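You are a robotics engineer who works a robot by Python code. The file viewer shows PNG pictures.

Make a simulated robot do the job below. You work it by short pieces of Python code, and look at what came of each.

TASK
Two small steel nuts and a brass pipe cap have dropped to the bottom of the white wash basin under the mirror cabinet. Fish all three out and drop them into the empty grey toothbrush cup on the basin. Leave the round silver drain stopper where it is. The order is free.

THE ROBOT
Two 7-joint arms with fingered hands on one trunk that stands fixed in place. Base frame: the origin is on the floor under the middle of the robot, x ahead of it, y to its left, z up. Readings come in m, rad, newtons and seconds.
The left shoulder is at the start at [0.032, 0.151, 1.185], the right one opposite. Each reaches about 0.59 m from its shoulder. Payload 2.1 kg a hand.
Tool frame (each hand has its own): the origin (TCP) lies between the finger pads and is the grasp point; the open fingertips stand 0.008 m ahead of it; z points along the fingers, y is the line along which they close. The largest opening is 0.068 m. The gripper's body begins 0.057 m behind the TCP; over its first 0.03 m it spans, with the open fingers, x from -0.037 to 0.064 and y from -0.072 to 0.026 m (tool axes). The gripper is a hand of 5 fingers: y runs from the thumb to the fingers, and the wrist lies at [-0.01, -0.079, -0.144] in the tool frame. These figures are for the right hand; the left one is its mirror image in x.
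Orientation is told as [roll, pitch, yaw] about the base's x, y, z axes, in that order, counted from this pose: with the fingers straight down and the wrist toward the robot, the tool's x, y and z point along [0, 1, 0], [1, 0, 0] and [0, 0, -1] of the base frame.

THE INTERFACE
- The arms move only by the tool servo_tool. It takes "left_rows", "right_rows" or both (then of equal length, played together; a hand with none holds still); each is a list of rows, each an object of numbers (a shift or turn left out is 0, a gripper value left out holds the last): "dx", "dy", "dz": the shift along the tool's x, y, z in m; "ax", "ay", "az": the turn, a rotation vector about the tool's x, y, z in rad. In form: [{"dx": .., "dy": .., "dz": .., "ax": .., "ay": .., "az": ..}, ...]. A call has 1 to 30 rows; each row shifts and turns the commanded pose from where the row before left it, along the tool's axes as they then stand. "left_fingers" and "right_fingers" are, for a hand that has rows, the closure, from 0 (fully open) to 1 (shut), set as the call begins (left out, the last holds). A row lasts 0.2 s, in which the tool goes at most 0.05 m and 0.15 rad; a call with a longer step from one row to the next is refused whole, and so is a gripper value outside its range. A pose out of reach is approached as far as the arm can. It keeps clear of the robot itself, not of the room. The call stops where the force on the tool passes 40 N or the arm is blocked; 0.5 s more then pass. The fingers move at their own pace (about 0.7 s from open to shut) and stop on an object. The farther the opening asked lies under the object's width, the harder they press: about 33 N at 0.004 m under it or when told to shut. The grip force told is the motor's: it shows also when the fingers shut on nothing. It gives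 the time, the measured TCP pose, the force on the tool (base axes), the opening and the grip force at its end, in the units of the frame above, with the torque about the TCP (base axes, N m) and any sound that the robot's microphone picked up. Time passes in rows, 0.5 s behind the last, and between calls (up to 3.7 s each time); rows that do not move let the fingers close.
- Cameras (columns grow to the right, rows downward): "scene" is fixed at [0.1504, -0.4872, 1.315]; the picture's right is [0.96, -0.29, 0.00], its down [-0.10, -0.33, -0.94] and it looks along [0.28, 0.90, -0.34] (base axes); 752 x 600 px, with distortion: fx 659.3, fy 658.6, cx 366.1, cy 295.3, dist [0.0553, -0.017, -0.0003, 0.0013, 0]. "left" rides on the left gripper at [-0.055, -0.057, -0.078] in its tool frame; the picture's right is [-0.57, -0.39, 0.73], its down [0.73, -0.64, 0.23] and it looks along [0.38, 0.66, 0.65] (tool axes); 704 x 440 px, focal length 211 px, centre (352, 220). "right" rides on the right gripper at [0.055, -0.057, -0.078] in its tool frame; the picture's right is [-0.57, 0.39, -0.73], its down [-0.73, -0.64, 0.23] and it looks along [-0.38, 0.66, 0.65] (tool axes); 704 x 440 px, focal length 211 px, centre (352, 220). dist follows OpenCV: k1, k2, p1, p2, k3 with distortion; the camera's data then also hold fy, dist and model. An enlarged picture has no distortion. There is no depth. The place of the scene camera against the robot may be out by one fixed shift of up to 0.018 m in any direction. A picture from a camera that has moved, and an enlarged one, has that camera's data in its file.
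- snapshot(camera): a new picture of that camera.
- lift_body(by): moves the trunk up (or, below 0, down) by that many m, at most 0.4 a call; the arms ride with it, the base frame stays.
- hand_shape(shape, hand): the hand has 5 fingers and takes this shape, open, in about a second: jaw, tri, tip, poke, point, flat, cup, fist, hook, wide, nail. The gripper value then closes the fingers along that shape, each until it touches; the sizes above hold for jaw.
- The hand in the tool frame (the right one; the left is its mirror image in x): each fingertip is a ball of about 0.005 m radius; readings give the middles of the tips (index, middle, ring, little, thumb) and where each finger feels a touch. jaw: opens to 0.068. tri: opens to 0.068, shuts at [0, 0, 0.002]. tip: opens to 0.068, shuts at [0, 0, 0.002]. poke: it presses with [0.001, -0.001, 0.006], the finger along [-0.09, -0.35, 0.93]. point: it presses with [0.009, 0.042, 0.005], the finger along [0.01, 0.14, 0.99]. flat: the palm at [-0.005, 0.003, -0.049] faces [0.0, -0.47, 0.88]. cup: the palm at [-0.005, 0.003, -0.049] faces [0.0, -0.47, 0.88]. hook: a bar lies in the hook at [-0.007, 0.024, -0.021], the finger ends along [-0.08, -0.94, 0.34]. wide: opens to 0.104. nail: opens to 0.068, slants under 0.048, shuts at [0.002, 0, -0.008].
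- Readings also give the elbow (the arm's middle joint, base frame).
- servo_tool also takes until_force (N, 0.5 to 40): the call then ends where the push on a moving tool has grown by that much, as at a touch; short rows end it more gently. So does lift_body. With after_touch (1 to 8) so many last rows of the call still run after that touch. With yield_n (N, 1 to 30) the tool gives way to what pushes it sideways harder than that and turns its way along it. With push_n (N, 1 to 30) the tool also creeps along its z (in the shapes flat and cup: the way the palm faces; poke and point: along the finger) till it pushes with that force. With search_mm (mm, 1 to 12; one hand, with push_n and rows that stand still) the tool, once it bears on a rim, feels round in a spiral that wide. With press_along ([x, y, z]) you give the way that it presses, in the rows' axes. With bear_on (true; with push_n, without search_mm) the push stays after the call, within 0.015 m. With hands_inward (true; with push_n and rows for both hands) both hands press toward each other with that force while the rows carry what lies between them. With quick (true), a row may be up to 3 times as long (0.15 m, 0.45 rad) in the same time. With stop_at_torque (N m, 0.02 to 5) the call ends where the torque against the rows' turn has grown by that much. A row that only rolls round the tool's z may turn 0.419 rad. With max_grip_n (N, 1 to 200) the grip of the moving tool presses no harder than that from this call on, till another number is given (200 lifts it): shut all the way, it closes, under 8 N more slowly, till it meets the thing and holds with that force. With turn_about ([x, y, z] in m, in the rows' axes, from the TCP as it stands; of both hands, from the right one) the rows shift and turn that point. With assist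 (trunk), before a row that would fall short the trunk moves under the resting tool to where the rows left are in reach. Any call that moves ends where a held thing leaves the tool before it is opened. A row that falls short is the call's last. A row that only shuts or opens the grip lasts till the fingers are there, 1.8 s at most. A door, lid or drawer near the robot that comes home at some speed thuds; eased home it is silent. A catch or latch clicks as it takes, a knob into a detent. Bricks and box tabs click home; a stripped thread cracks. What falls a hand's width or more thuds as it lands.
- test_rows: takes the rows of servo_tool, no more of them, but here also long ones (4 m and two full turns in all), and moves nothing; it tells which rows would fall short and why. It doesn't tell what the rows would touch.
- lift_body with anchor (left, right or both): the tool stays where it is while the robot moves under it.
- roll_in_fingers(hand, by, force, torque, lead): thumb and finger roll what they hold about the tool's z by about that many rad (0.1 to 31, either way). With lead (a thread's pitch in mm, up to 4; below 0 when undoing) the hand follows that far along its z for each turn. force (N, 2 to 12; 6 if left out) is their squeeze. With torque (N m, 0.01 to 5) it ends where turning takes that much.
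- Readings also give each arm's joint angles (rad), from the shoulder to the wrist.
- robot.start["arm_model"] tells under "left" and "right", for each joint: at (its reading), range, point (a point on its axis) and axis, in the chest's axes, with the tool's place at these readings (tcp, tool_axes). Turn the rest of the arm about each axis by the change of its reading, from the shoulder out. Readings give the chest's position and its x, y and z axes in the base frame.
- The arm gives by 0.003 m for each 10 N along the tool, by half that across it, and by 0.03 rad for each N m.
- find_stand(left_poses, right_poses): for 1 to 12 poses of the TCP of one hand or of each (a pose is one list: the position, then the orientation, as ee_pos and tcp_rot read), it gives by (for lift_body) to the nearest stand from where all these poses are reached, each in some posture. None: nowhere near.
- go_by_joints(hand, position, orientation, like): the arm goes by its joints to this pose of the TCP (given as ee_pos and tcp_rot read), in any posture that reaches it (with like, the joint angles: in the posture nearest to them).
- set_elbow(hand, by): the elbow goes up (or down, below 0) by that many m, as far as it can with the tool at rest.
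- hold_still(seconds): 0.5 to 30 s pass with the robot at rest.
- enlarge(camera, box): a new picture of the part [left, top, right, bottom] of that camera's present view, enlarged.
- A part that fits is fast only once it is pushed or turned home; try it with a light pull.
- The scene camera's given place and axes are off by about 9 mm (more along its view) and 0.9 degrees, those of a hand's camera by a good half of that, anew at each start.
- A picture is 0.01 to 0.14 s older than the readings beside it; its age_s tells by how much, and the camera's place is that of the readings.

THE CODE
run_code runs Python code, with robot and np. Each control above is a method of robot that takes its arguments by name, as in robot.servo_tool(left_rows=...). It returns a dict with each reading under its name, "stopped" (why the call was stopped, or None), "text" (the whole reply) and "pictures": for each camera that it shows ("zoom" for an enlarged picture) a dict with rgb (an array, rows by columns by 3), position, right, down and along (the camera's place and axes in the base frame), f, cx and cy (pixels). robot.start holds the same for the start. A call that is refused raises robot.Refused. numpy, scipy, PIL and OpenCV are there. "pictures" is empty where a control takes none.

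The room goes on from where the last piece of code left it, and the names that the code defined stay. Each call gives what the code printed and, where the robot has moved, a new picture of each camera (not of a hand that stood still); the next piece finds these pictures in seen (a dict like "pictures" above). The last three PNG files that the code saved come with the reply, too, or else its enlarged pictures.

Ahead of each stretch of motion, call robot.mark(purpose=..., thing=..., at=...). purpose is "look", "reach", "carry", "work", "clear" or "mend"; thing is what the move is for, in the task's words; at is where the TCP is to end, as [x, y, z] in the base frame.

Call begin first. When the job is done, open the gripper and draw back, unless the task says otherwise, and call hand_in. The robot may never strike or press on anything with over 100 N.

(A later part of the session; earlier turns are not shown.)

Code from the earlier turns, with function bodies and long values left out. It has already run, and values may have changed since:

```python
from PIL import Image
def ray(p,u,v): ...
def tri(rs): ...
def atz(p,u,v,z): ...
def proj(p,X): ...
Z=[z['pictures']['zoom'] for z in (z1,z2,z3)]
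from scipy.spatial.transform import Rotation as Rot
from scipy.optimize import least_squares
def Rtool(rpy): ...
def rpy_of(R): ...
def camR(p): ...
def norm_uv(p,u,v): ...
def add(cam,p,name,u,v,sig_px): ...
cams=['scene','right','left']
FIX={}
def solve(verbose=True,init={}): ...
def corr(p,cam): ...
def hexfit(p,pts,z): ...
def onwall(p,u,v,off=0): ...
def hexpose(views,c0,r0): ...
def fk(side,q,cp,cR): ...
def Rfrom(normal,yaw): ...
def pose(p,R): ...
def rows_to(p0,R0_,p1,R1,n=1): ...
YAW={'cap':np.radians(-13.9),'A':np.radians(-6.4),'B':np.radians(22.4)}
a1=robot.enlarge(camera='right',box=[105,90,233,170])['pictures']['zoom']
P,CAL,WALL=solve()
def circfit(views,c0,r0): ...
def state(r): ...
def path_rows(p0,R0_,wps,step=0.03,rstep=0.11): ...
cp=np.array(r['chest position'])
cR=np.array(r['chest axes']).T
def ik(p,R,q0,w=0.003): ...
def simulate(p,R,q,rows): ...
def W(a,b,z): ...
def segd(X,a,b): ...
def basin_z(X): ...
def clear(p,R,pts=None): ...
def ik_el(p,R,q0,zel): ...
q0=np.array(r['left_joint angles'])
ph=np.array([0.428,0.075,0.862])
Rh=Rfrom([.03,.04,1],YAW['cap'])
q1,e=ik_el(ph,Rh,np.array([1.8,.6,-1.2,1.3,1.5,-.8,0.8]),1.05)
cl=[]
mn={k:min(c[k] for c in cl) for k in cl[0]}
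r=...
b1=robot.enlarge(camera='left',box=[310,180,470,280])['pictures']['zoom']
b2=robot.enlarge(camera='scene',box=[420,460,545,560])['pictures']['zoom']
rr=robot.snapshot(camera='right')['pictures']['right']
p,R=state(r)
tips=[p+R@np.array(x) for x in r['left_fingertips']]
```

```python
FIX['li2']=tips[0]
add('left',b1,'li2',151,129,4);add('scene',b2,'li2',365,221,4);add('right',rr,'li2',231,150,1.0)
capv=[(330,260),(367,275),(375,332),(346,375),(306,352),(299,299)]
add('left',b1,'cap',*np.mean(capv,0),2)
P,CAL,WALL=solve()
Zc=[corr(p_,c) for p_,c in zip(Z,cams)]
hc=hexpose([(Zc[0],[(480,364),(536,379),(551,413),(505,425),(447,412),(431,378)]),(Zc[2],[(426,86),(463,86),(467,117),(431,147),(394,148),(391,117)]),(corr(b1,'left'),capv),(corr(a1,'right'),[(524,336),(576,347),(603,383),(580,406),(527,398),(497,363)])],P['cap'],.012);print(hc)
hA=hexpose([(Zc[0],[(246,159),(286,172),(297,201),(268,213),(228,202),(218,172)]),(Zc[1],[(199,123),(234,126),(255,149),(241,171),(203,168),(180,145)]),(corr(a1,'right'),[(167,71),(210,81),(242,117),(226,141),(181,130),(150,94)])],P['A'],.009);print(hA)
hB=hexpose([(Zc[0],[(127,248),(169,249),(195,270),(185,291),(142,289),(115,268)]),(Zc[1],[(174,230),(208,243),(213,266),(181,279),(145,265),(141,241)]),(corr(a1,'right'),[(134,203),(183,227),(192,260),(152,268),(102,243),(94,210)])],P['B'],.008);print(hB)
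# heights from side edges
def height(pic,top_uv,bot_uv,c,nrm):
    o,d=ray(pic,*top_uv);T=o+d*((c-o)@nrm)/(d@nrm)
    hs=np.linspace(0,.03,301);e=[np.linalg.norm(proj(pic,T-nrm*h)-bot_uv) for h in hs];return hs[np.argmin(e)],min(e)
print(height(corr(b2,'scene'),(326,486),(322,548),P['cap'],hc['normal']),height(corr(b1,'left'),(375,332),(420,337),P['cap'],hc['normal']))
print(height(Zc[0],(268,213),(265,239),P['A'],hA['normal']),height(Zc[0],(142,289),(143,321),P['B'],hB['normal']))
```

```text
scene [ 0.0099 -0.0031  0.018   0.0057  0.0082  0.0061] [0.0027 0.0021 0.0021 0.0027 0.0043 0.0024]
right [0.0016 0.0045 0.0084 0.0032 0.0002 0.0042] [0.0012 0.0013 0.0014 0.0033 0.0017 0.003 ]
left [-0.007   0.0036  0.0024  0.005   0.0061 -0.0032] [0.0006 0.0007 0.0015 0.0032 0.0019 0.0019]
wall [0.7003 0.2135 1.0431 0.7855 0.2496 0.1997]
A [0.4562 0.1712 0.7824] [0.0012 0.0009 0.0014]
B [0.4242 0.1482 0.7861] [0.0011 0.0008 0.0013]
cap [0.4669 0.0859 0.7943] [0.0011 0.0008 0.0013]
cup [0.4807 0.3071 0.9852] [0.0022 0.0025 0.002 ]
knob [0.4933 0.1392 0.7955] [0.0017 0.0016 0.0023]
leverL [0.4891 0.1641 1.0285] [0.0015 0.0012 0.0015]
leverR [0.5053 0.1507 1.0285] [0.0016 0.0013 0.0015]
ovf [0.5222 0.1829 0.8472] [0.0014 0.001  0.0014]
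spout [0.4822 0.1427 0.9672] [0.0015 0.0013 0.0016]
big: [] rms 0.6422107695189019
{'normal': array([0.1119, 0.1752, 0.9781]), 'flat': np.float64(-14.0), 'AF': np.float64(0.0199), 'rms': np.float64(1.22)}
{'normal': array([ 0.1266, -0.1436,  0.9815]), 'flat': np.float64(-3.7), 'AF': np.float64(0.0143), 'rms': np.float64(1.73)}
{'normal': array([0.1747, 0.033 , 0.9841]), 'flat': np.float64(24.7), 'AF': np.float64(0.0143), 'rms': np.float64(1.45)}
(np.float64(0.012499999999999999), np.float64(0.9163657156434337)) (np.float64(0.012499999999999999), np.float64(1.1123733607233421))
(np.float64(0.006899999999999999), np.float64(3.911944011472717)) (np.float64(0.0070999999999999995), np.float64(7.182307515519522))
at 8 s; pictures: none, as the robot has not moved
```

```python
def show(r):
    for k in('stopped','time_s','left_ee_pos','left_tcp_rot','left_ft_force','left_opening','left_finger_force','left_fingertips','left_joint angles','left_elbow'): print(k,r.get(k))
    for l in r['text'].split('\n'):
        if not l.startswith(('left_','right_','time_s','chest','trunk')) or 'touch' in l: print('>',l)
capmid=P['cap']-hc['normal']*0.0065
Rcap=Rfrom([.071,.013,1],np.radians(-14))
hov=capmid-Rcap[:,2]*0.02
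p,R=state(r)
rows=path_rows(p,R,[(hov+[-0.008,-0.002,0.016],Rcap,0.018),(hov,Rcap,0.01)])
print(len(rows),robot.test_rows(left_rows=rows)['text'],clear(hov,Rcap))
robot.mark(purpose='reach',thing='brass pipe cap',at=capmid.tolist())
r=robot.servo_tool(left_rows=rows,left_fingers=0.53);show(r)
c1=robot.enlarge(camera='left',box=[310,200,470,300])['pictures']['zoom']
c2=robot.enlarge(camera='scene',box=[420,470,545,570])['pictures']['zoom']
p,R=state(r);tips=[p+R@np.array(x) for x in r['left_fingertips']]
for nm,pic,c in(('L',c1,'left'),('S',c2,'scene')):
    q=corr(pic,c);print(nm,'cap',proj(q,P['cap']),'index',proj(q,tips[0]),'thumb',proj(q,tips[4]))
```

```text
5 every row is in reach
left fingertips at the last pose, as now bent (base frame): [[0.505, 0.076, 0.806], [0.47, 0.092, 0.839], [0.471, 0.103, 0.844], [0.472, 0.11, 0.849], [0.43, 0.095, 0.812]] {'spout': 0.025, 'aer': 0.036, 'lever': 0.064, 'tap': 0.103, 'cup': 0.118, 'basin': 0.031, 'wall': 0.202}
stopped None
time_s 9.1
left_ee_pos [0.4686, 0.0857, 0.8058]
left_tcp_rot [-0.026, 0.063, -0.242]
left_ft_force [-0.4, -0.1, 0.0]
left_opening 0.0293
left_finger_force 0.2
left_fingertips [[0.0003, 0.0203, -0.0071], [0.006, -0.0023, -0.0315], [0.0168, -0.0035, -0.0372], [0.0243, -0.0041, -0.0398], [0.0002, -0.0205, -0.0085]]
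left_joint angles [1.749, 0.539, -1.876, 1.384, 1.257, -0.826, 0.798]
left_elbow [0.2486, 0.2429, 1.0077]
> left joints allow a turn about the tool's z of: [1.047, -1.396]
L cap [349.5208 263.631 ] index [171.9398 119.0783] thumb [323.5565 397.0624]
S cap [307.5835 390.7053] index [427.8884 307.9992] thumb [217.3366 300.6334]
at 9 s; pictures: scene, left, 128_zoom.png, 129_zoom.png
```

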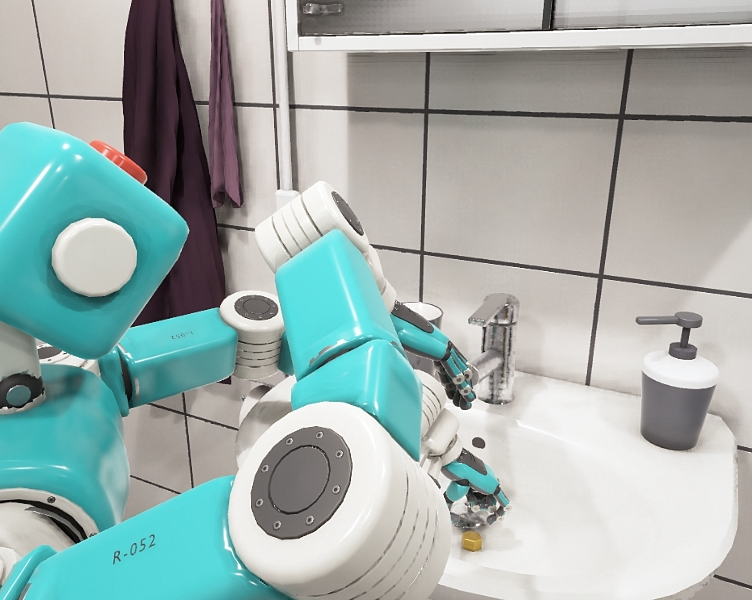

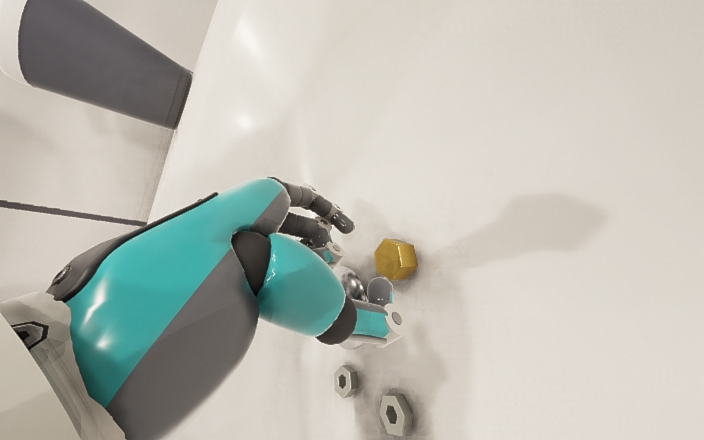

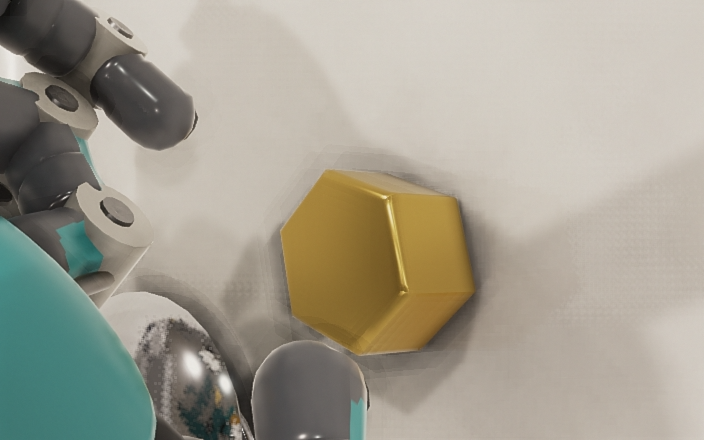

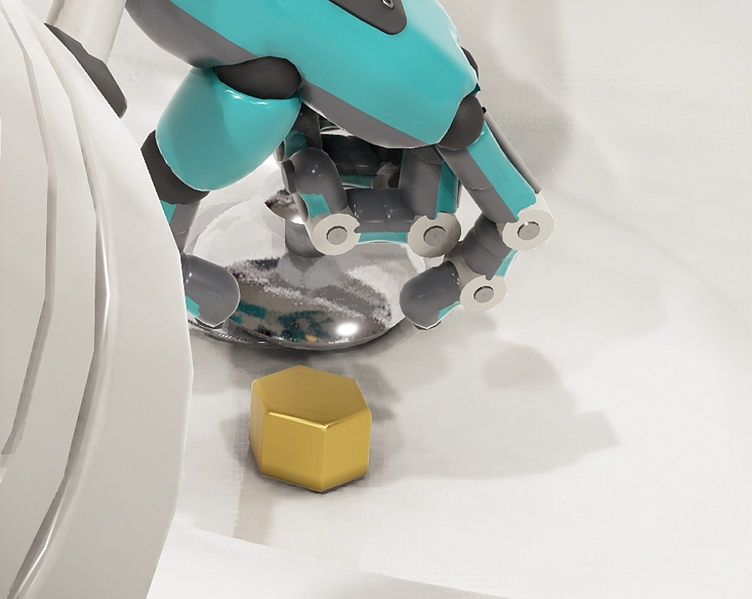

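```python
r3=r;S3=dict(seen)
FIX['li3']=tips[0];FIX['lt3']=tips[4]
add('left',c1,'li3',163,116,5);add('scene',c2,'li3',426,301,4);add('left',c1,'lt3',309,393,8);add('scene',c2,'lt3',215,296,4)
capv3=[(327,170),(388,196),(403,292),(357,355),(291,313),(280,230)]
add('left',c1,'cap',*np.mean(capv3,0),2)
c3=robot.enlarge(camera='left',box=[310,350,454,440])['pictures']['zoom']
P,CAL,WALL=solve()
for nm,a,b in(('midDIP',(117,211),(336,235)),('midPIP',(62,97),(434,235)),('idxDIP',(121,27),(483,293))):
    X,e=tri([ray(corr(c1,'left'),*a),ray(corr(c2,'scene'),*b)]);print(nm,R.T@(X-p),e)
print('cap top in tool',R.T@(P['cap']-p),'normal',R.T@hc['normal'])
for k in'AB':print(k,proj(corr(c3,'left'),P[k]))
```

```text
scene [ 0.0099 -0.0029  0.0171  0.0057  0.0083  0.006 ] [0.0026 0.0021 0.0019 0.0026 0.004  0.0024]
right [0.0016 0.0047 0.0087 0.0037 0.0003 0.0041] [0.0011 0.0012 0.0012 0.0033 0.0017 0.003 ]
left [-0.006   0.0037  0.002   0.004   0.0039 -0.0046] [0.0004 0.0005 0.0012 0.0029 0.0017 0.0019]
wall [0.701  0.2137 1.0428 0.7857 0.2499 0.2   ]
A [0.4565 0.1713 0.7818] [0.0009 0.0008 0.0012]
B [0.4245 0.1482 0.7855] [0.0008 0.0007 0.0011]
cap [0.4673 0.0859 0.7936] [0.0009 0.0006 0.0011]
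cup [0.4809 0.3073 0.9848] [0.002  0.0024 0.0019]
knob [0.4938 0.1393 0.7947] [0.0015 0.0015 0.0022]
leverL [0.4893 0.1641 1.0281] [0.0013 0.0012 0.0014]
leverR [0.5055 0.1507 1.0282] [0.0014 0.0012 0.0014]
ovf [0.5225 0.1829 0.8466] [0.0011 0.0009 0.0012]
spout [0.4825 0.1427 0.9667] [0.0013 0.0012 0.0015]
big: [('left', 'cap', [-2.4, -0.8])] rms 0.6660181720207754
midDIP [ 0.0008  0.0013 -0.0226] [0.0003, 0.0003]
midPIP [ 0.0015  0.0204 -0.0221] [0.0002, 0.0002]
idxDIP [-0.0053  0.029  -0.0143] [0.0002, 0.0002]
cap top in tool [ 0.0002 -0.0005  0.0122] normal [ 0.1714  0.005  -0.9852]
A [157.6968 157.5802]
B [403.5302 321.7452]
at 9 s; pictures: 131_zoom.png
```

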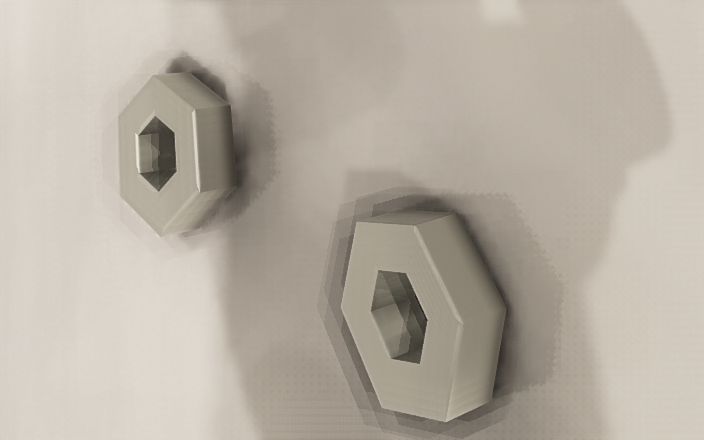

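```python
add('left',c3,'A',156,153,2);add('left',c3,'B',399,317,2)
robot.mark(purpose='reach',thing='brass pipe cap',at=(p+R@np.array([-.0008,-.0005,.0255])).tolist())
r=robot.servo_tool(left_rows=[dict(dx=-.0008,dy=-.0005,dz=.010),dict(dz=.009),dict(dz=.0065)],until_force=3);show(r)
r=robot.servo_tool(left_rows=[dict()],left_fingers=1.0,max_grip_n=8);show(r)
d1=robot.enlarge(camera='left',box=[300,200,460,300])['pictures']['zoom']
d2=robot.enlarge(camera='scene',box=[420,470,545,570])['pictures']['zoom']
```

```text
stopped None
time_s 10.5
left_ee_pos [0.4663, 0.0831, 0.7823]
left_tcp_rot [-0.026, 0.064, -0.243]
left_ft_force [-0.2, -0.2, -0.2]
left_opening 0.0311
left_finger_force 0.0
left_fingertips [[0.0003, 0.0203, -0.0071], [0.006, -0.0023, -0.0315], [0.0168, -0.0035, -0.0372], [0.0239, -0.005, -0.0408], [0.0002, -0.0205, -0.0085]]
left_joint angles [1.682, 0.522, -1.888, 1.361, 1.189, -0.778, 0.84]
left_elbow [0.2505, 0.2401, 0.995]
> left joints allow a turn about the tool's z of: [1.047, -1.396]
stopped None
time_s 11.7
left_ee_pos [0.4663, 0.0832, 0.7824]
left_tcp_rot [-0.026, 0.064, -0.243]
left_ft_force [-0.3, -0.2, -0.2]
left_opening 0.0166
left_finger_force 0.0
left_fingertips [[-0.0022, 0.0093, -0.009], [0.0055, -0.0026, -0.033], [0.0171, -0.0035, -0.038], [0.0241, -0.0049, -0.0425], [-0.0014, -0.0129, -0.0099]]
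left_joint angles [1.682, 0.522, -1.888, 1.363, 1.189, -0.778, 0.84]
left_elbow [0.2539, 0.2372, 0.9963]
> left joints allow a turn about the tool's z of: [1.047, -1.396]
at 12 s; pictures: scene, left, 134_zoom.png, 135_zoom.png
```

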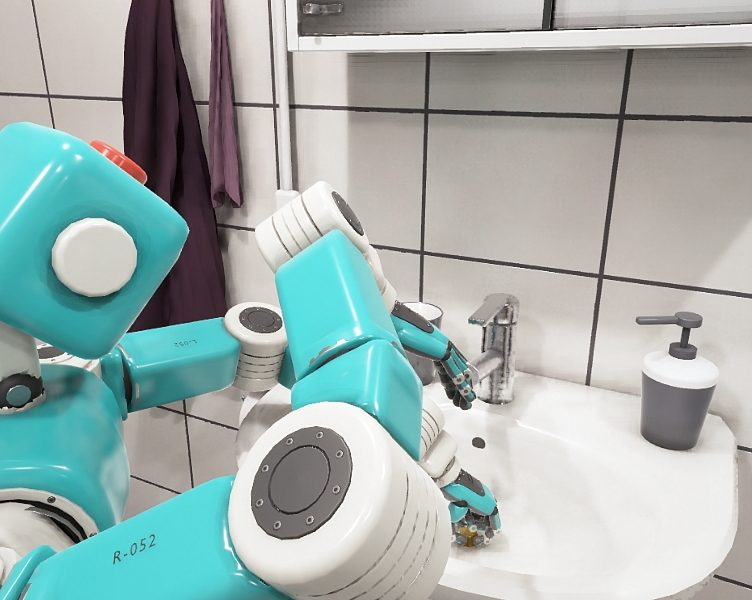

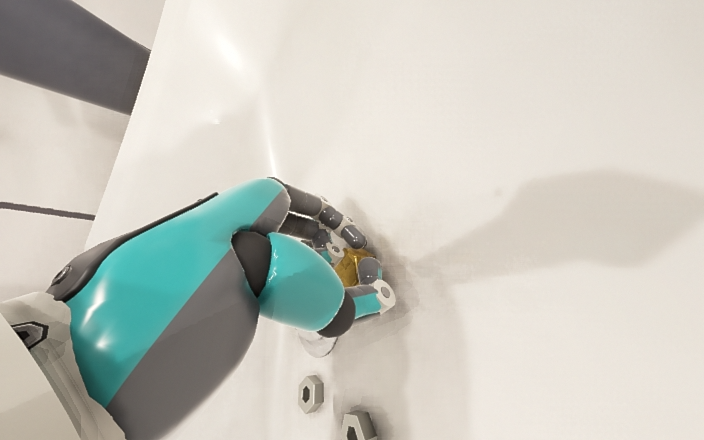

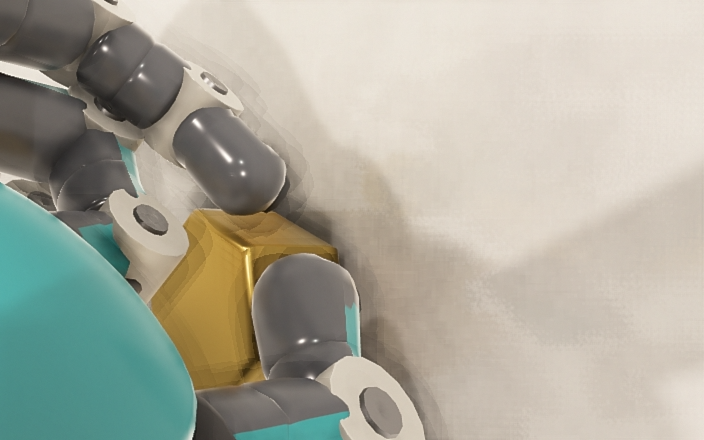

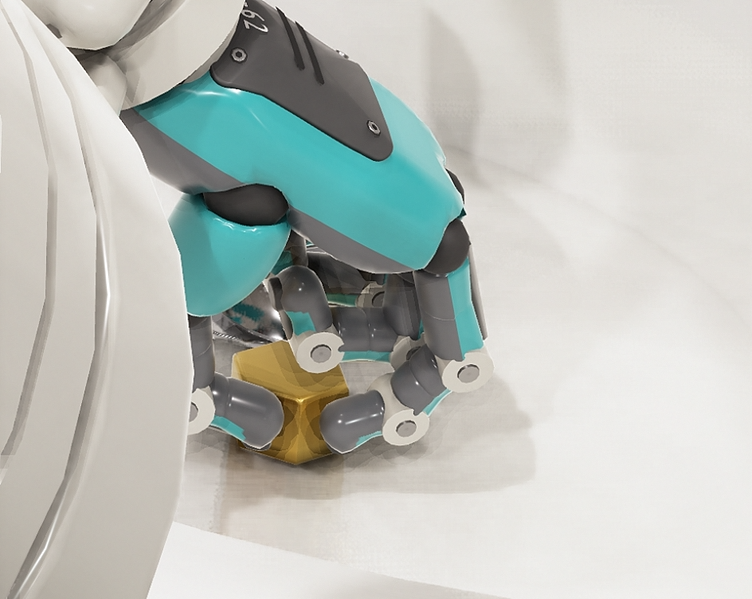

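```python
print(r['text'])
e1=robot.enlarge(camera='left',box=[270,200,430,300]);print(e1['text']);e1=e1['pictures']['zoom']
e2=robot.enlarge(camera='scene',box=[420,470,545,570])['pictures']['zoom']
e3=robot.enlarge(camera='right',box=[115,90,259,180])['pictures']['zoom']
```

```text
time_s: 11.7
left_ee_pos: [0.4663, 0.0832, 0.7824]
left_tcp_rot: [-0.026, 0.064, -0.243]
left_ft_force: [-0.3, -0.2, -0.2]
left_mean force: [0.11, 0.05, 0.15]
left_ft_torque: [-0.01, 0.02, 0.01]
left_opening: 0.0166
left_finger_force: 0.0
left_shape: nail
left_fingertips: [[-0.0022, 0.0093, -0.009], [0.0055, -0.0026, -0.033], [0.0171, -0.0035, -0.038], [0.0241, -0.0049, -0.0425], [-0.0014, -0.0129, -0.0099]]
left_joint angles: [1.682, 0.522, -1.888, 1.363, 1.189, -0.778, 0.84]
left_elbow: [0.2539, 0.2372, 0.9963]
right_ee_pos: [0.3409, -0.0347, 1.0506]
right_tcp_rot: [0.0, 0.001, 0.0]
right_ft_force: [0.2, 0.4, -0.2]
right_mean force: [0.2, -0.02, 0.04]
right_ft_torque: [0.02, -0.03, -0.02]
right_opening: 0.0675
right_finger_force: 0.1
right_shape: jaw
right_fingertips: [[0.0039, 0.0375, 0.0019], [-0.0067, 0.0383, 0.0028], [-0.0184, 0.039, -0.0001], [-0.0277, 0.0374, -0.0124], [0.0001, -0.0391, 0.0011]]
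right_joint angles: [2.194, 0.468, -1.267, 1.81, -1.658, 1.827, -1.831]
right_elbow: [0.2281, -0.2289, 1.1105]
left joints allow a turn about the tool's z of: [1.047, -1.396]
trunk travel left (down, up): [-0.245, 0.659]
chest position: [0.033, 0.0002, 1.0117]
chest axes: [[0.9903, 0.0, -0.1389], [0.0, 1.0, -0.0001], [0.1389, 0.0001, 0.9903]]
4.40 times; it has an f, cx and cy of its own
at 12 s; pictures: 137_zoom.png, 138_zoom.png, 139_zoom.png
```

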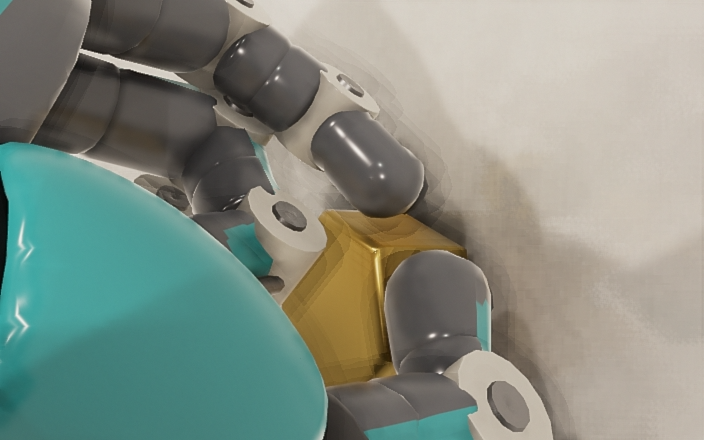

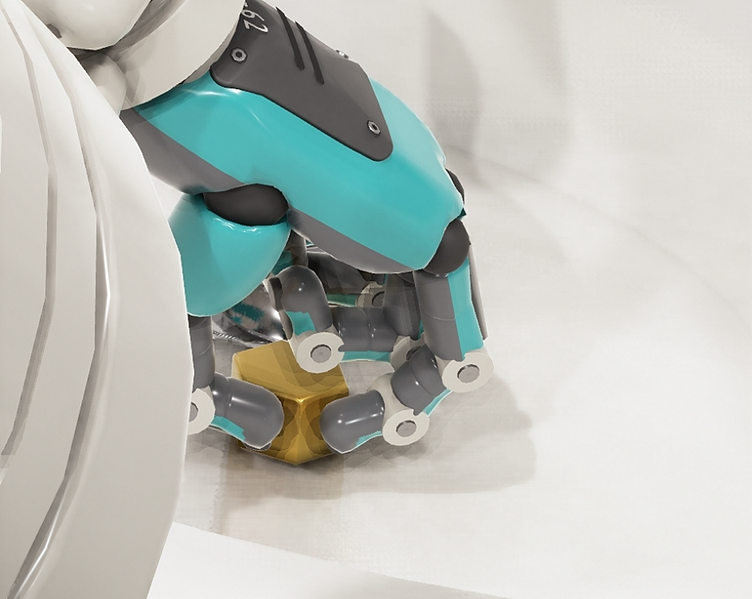

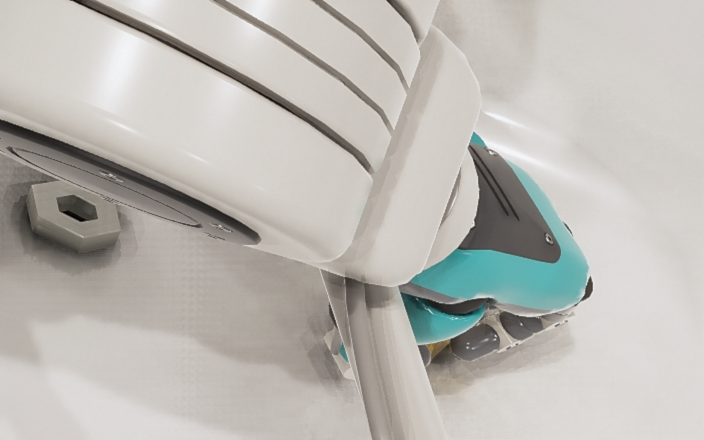

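```python
p,R=state(r)
for nm,a,b in(('near top',(378,250),(299,402)),('near bottom',(466,250),(296,462)),('idx tip',(385,178),(346,428)),('thumb tip',(438,298),(258,422))):
    X,e=tri([ray(corr(e1,'left'),*a),ray(corr(e2,'scene'),*b)]);print(nm,R.T@(X-p),e)
robot.mark(purpose='mend',thing='brass pipe cap',at=(p-R[:,2]*.016).tolist())
r=robot.servo_tool(left_rows=[dict(),dict(dz=-.008),dict(dz=-.008)],left_fingers=0.5);show(r)
f1=robot.enlarge(camera='left',box=[270,200,430,300])['pictures']['zoom']
f2=robot.enlarge(camera='scene',box=[420,470,545,570])['pictures']['zoom']
```

```text
near top [-0.0003 -0.0026 -0.0109] [0.0002, 0.0002]
near bottom [-0.0024 -0.0024  0.0013] [0.0, 0.0]
idx tip [-0.0032  0.0062 -0.0074] [0.0001, 0.0001]
thumb tip [-0.0022 -0.0104 -0.008 ] [0.0004, 0.0004]
stopped None
time_s 13.4
left_ee_pos [0.4671, 0.0854, 0.7986]
left_tcp_rot [-0.025, 0.062, -0.243]
left_ft_force [0.1, 0.8, 0.2]
left_opening 0.0334
left_finger_force 0.0
left_fingertips [[0.0, 0.0223, -0.0077], [0.0061, -0.0017, -0.0312], [0.0171, -0.0035, -0.037], [0.0239, -0.0052, -0.0412], [0.0005, -0.0217, -0.0083]]
left_joint angles [1.765, 0.527, -1.929, 1.388, 1.257, -0.789, 0.831]
left_elbow [0.251, 0.2414, 1.0049]
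> left joints allow a turn about the tool's z of: [1.047, -1.396]
at 13 s; pictures: scene, left, 141_zoom.png, 142_zoom.png
```

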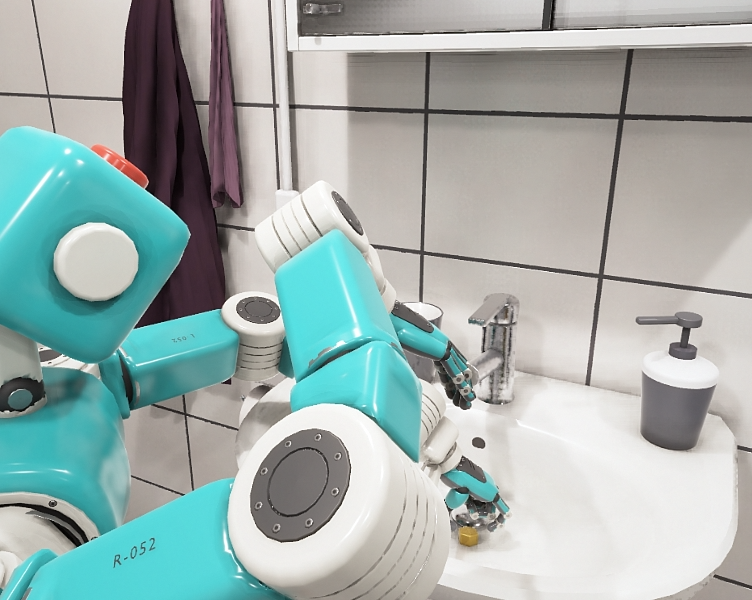

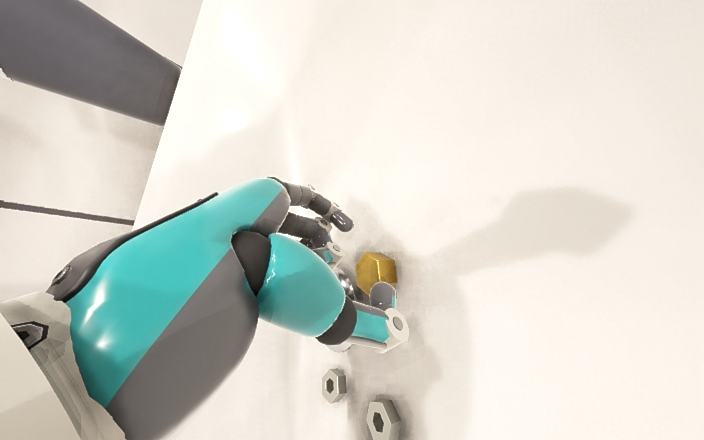

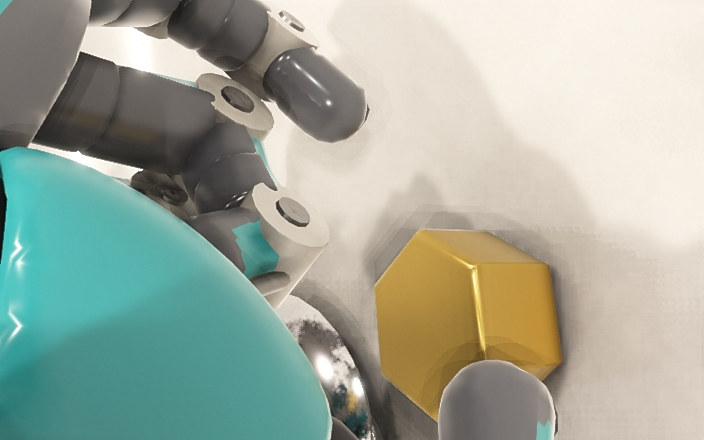

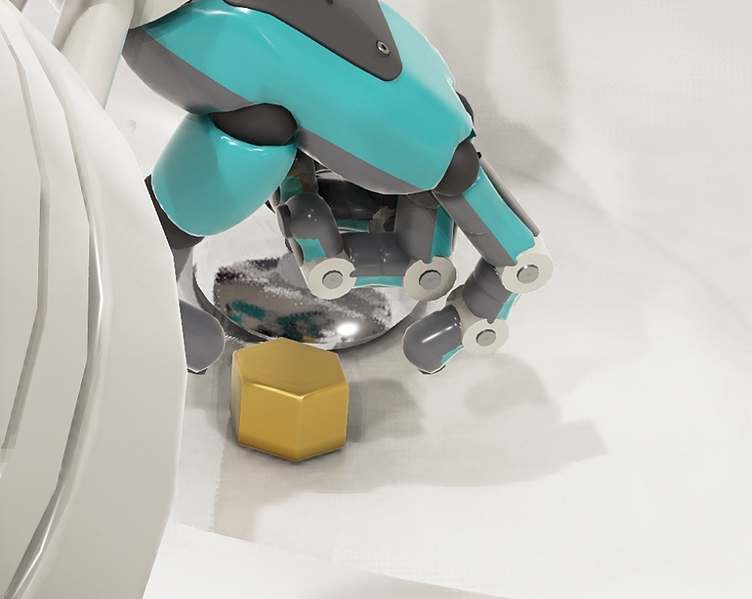

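```python
r4=r;p,R=state(r)
F1,F2=corr(f1,'left'),corr(f2,'scene')
def fit_prism(views,c0,nrm0,flat0,AF,H,wn=30):
    # views: (pic, [(u,v,'t'|'b')...]); fits centre, tilt and turn of a hexagonal prism
    def model(x):
        nr=np.array([x[3],x[4],1.]);nr/=np.linalg.norm(nr)
        Rm=Rot.align_vectors([nr],[[0,0,1]])[0].as_matrix()
        a=x[5]+np.pi/6+np.arange(6)*np.pi/3;rr=AF/3**.5
        T=x[:3]+(Rm@np.c_[rr*np.cos(a),rr*np.sin(a),0*a].T).T
        return T,T-nr*H,nr
    def res(x):
        T,B,nr=model(x);o=[]
        for pic,pts in views:
            U={'t':np.array([proj(pic,v) for v in T]),'b':np.array([proj(pic,v) for v in B])}
            for u,v,k in pts:
                d=U[k]-[u,v];o+=list(d[np.argmin(np.linalg.norm(d,axis=1))])
        o+=list(wn*(x[3:5]-np.array(nrm0[:2])/nrm0[2]))
        return o
    so=least_squares(res,np.r_[c0,nrm0[0]/nrm0[2],nrm0[1]/nrm0[2],flat0],x_scale=[1e-3]*3+[.1]*3)
    T,B,nr=model(so.x);return so.x[:3],nr,so.x[5],np.sqrt(np.mean(so.fun**2))
for a,b in(((475,265),(301,397)),((420,230),(347,382)),((375,287),(334,353)),((381,372),(280,339)),((549,264),(297,461)),((485,231),(344,445))):
    X,e=tri([ray(F1,*a),ray(F2,*b)]);print(X,R.T@(X-p),e)
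c,nr,fl,rms=fit_prism([(F2,[(280,339,'t'),(334,353,'t'),(347,382,'t'),(301,397,'t'),(244,381,'t'),(232,352,'t'),(297,461,'b'),(344,445,'b'),(240,445,'b')]),(F1,[(475,265,'t'),(420,230,'t'),(375,287,'t'),(381,372,'t'),(549,264,'b'),(485,231,'b'),(562,360,'b')])],P['cap']+[0,.01,-.002],hc['normal'],np.radians(-14),.02,.0125)
print(c,nr,np.degrees(fl),rms,'tool',R.T@(c-p),R.T@nr)
print('moved',c-P['cap'],'expected dz on plane',-(hc['normal'][:2]@(c-P['cap'])[:2])/hc['normal'][2])
tips=[p+R@np.array(x) for x in r['left_fingertips']]
print(proj(F1,tips[0]),proj(F2,tips[0]),proj(F1,tips[4]),proj(F2,tips[4]))
print('knob in tool',R.T@(P['knob']-p))
```

```text
[0.466  0.0862 0.792 ] [ 0.0007 -0.0008  0.0066] [0.0, 0.0]
[0.4767 0.0882 0.7911] [0.0052 0.0091 0.0069] [0.0003, 0.0003]
[0.4798 0.0994 0.7887] [0.0169 0.0096 0.0089] [0.0001, 0.0001]
[0.4724 0.1076 0.7877] [0.0231 0.0005 0.0103] [0.0003, 0.0003]
[0.4649 0.084  0.7791] [-0.0014 -0.0006  0.0196] [0.0, 0.0]
[0.4764 0.0867 0.7779] [0.004  0.01   0.0201] [0.0002, 0.0002]
[0.4691 0.0969 0.7898] [0.0827 0.1705 0.9819] -16.814308078816932 1.3664560456191404 tool [ 0.0119 -0.0003  0.0086] [ 0.1608 -0.0217 -0.9867]
moved [ 0.0017  0.011  -0.0039] expected dz on plane -0.002178700196491828
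[318.4568 107.5642] [428.7325 337.3179] [477.3476 416.3444] [201.136  331.5589]
knob in tool [0.0588 0.0131 0.0017]
at 13 s; pictures: none, as the robot has not moved
```

```python
tgt=p+R@np.array([.0122,-.0003,.023])
robot.mark(purpose='mend',thing='brass pipe cap',at=tgt.tolist())
r=robot.servo_tool(left_rows=[dict(dx=.008,dy=-.0003,dz=.003,az=.02),dict(dx=.0042,dz=.007,az=.015),dict(dz=.007),dict(dz=.004),dict(dz=.002),dict(dz=.002),dict(dz=.002)],left_fingers=0.55,until_force=2);show(r)
g1=robot.enlarge(camera='left',box=[270,200,430,300])['pictures']['zoom']
g2=robot.enlarge(camera='scene',box=[420,470,545,570])['pictures']['zoom']
p,R=state(r);print('cap top in tool',R.T@(c-p))
```

```text
stopped stopped in row 7 (left hand): the force on the tool changed by as much as was asked; the commanded pose now lies on the row's line, as far along as the tool got
time_s 15.7
left_ee_pos [0.4686, 0.0962, 0.7765]
left_tcp_rot [-0.025, 0.063, -0.277]
left_ft_force [0.0, 1.0, 1.4]
left_opening 0.03
left_finger_force 0.1
left_fingertips [[0.0003, 0.0202, -0.0078], [0.0061, -0.0017, -0.0312], [0.0169, -0.0052, -0.0359], [0.0239, -0.0052, -0.0412], [-0.0006, -0.0213, -0.008]]
left_joint angles [1.693, 0.545, -1.927, 1.335, 1.26, -0.717, 0.738]
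left_elbow [0.2505, 0.2468, 0.9935]
> left_touch: [[-0.003, 0.0175, -0.0019], -, -, -, -]
> left joints allow a turn about the tool's z of: [0.873, -1.396]
> stopped in row 7 (left hand): the force on the tool changed by as much as was asked; the commanded pose now lies on the row's line, as far along as the tool got
cap top in tool [ 0.0005 -0.0006 -0.0133]
at 16 s; pictures: scene, left, 145_zoom.png, 146_zoom.png
```

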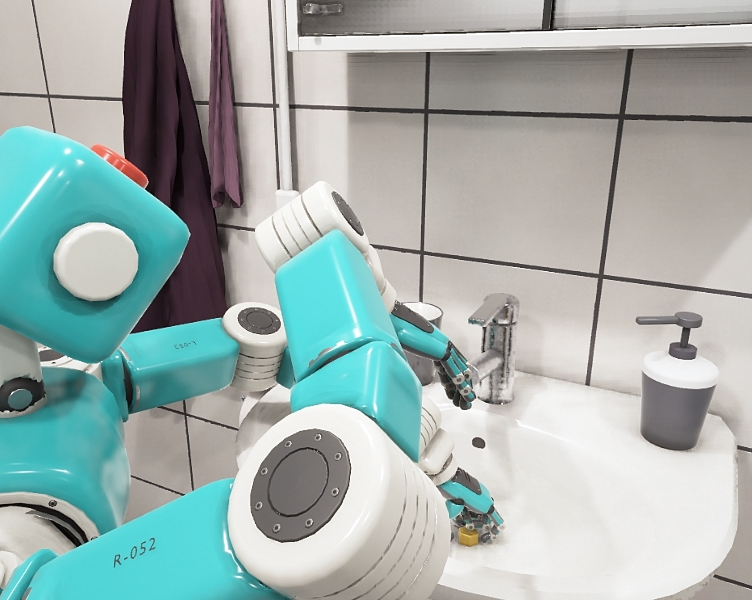

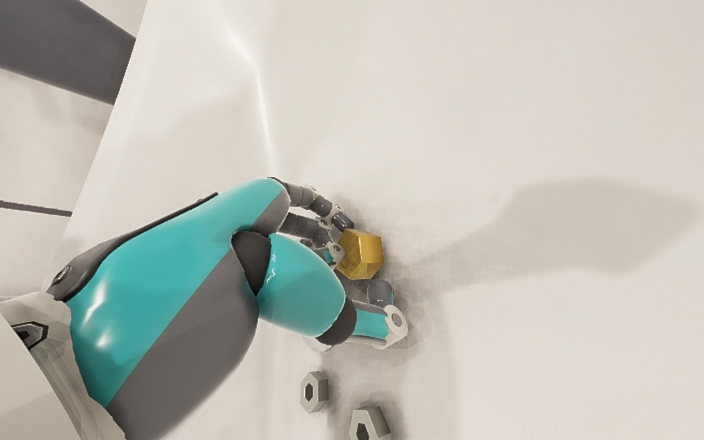

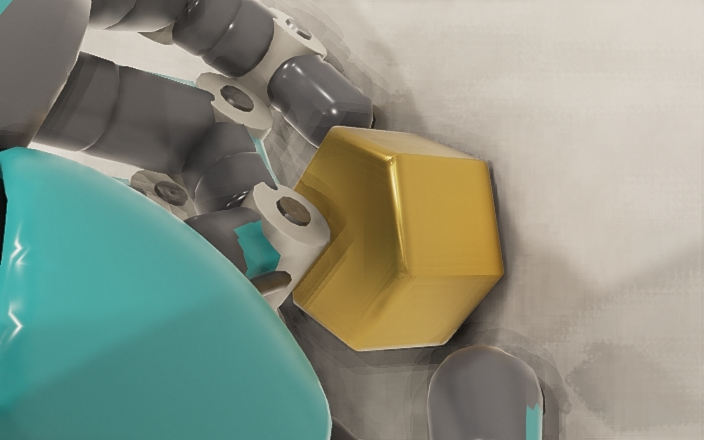

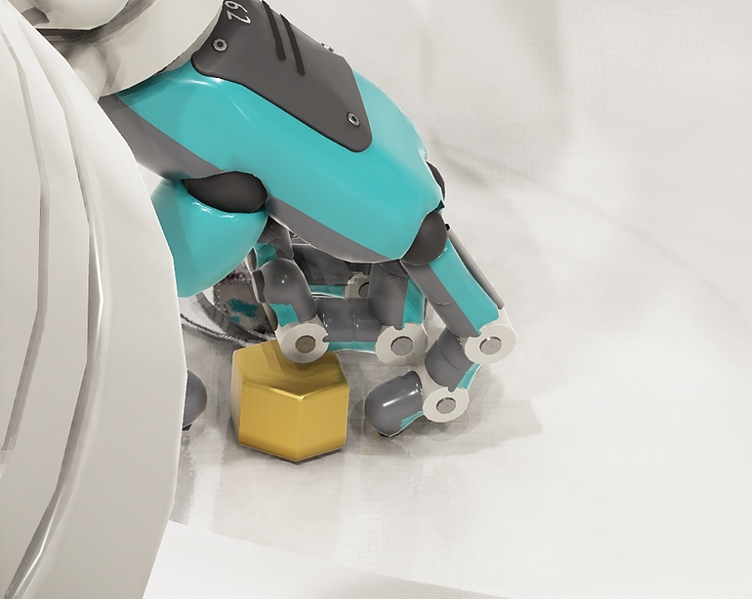

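```python
G1,G2=corr(g1,'left'),corr(g2,'scene')
for nm,a,b in(('near top',(391,157),(301,397)),('r top',(332,128),(347,382)),('l top',(405,275),(244,381)),('ll top',(357,349),(232,352)),('near bot',(489,162),(297,461)),('l bot',(503,275),(240,445)),('midDIP',(293,211),(304,344)),('midPIP',(236,97),(402,345))):
    X,e=tri([ray(G1,*a),ray(G2,*b)]);print(nm,R.T@(X-p),e)
c_,nr,fl,rms=fit_prism([(G1,[(391,157,'t'),(332,128,'t'),(405,275,'t'),(357,349,'t'),(293,299,'t'),(489,162,'b'),(503,275,'b'),(445,344,'b')]),(G2,[(280,339,'t'),(334,353,'t'),(347,382,'t'),(301,397,'t'),(244,381,'t'),(232,352,'t'),(297,461,'b'),(344,445,'b'),(240,445,'b')])],c,hc['normal'],np.radians(-16),.02,.0125)
print(c_,nr,np.degrees(fl),rms,'tool',R.T@(c_-p),R.T@nr,'at tip height',R.T@(c_-nr*.006-p))
```

```text
near top [-0.0109 -0.0004 -0.0161] [0.0007, 0.0007]
r top [-0.0061  0.0092 -0.0159] [0.0004, 0.0004]
l top [-0.0046 -0.0101 -0.0145] [0.0007, 0.0007]
ll top [ 0.0058 -0.0107 -0.0131] [0.0007, 0.0007]
near bot [-0.0133 -0.0002 -0.0031] [0.0005, 0.0005]
l bot [-0.0061 -0.0097 -0.0008] [0.0007, 0.0007]
midDIP [-0.0001  0.0016 -0.0202] [0.0007, 0.0007]
midPIP [ 0.0007  0.0209 -0.0198] [0.0006, 0.0006]
[0.4696 0.0967 0.7907] [0.1108 0.1717 0.9789] -17.32661663485599 3.653063629925999 tool [ 0.0004 -0.0001 -0.0143] [ 0.1709 -0.0021 -0.9853] at tip height [-0.0006 -0.0001 -0.0084]
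at 16 s; pictures: none, as the robot has not moved
```

```python
robot.mark(purpose='reach',thing='brass pipe cap',at=p.tolist())
r=robot.servo_tool(left_rows=[dict()],left_fingers=1.0,max_grip_n=5,push_n=2);show(r)
g1=robot.enlarge(camera='left',box=[270,200,430,300])['pictures']['zoom']
g2=robot.enlarge(camera='scene',box=[420,470,545,570])['pictures']['zoom']
```

```text
stopped None
time_s 17.5
left_ee_pos [0.4681, 0.097, 0.7748]
left_tcp_rot [-0.027, 0.063, -0.278]
left_ft_force [0.1, 1.6, 4.4]
left_opening 0.0198
left_finger_force 4.3
left_fingertips [[-0.0009, 0.0139, -0.008], [0.0063, -0.0022, -0.0361], [0.0163, -0.0041, -0.0411], [0.0245, -0.0043, -0.0437], [-0.0009, -0.0162, -0.0081]]
left_joint angles [1.691, 0.545, -1.927, 1.335, 1.257, -0.716, 0.742]
left_elbow [0.2493, 0.2427, 0.9901]
> left_touch: [[-0.0021, 0.0114, -0.0057], -, -, -, [0.0001, -0.0137, -0.0066]]
> left joints allow a turn about the tool's z of: [0.873, -1.396]
at 17 s; pictures: scene, left, 149_zoom.png, 150_zoom.png
```

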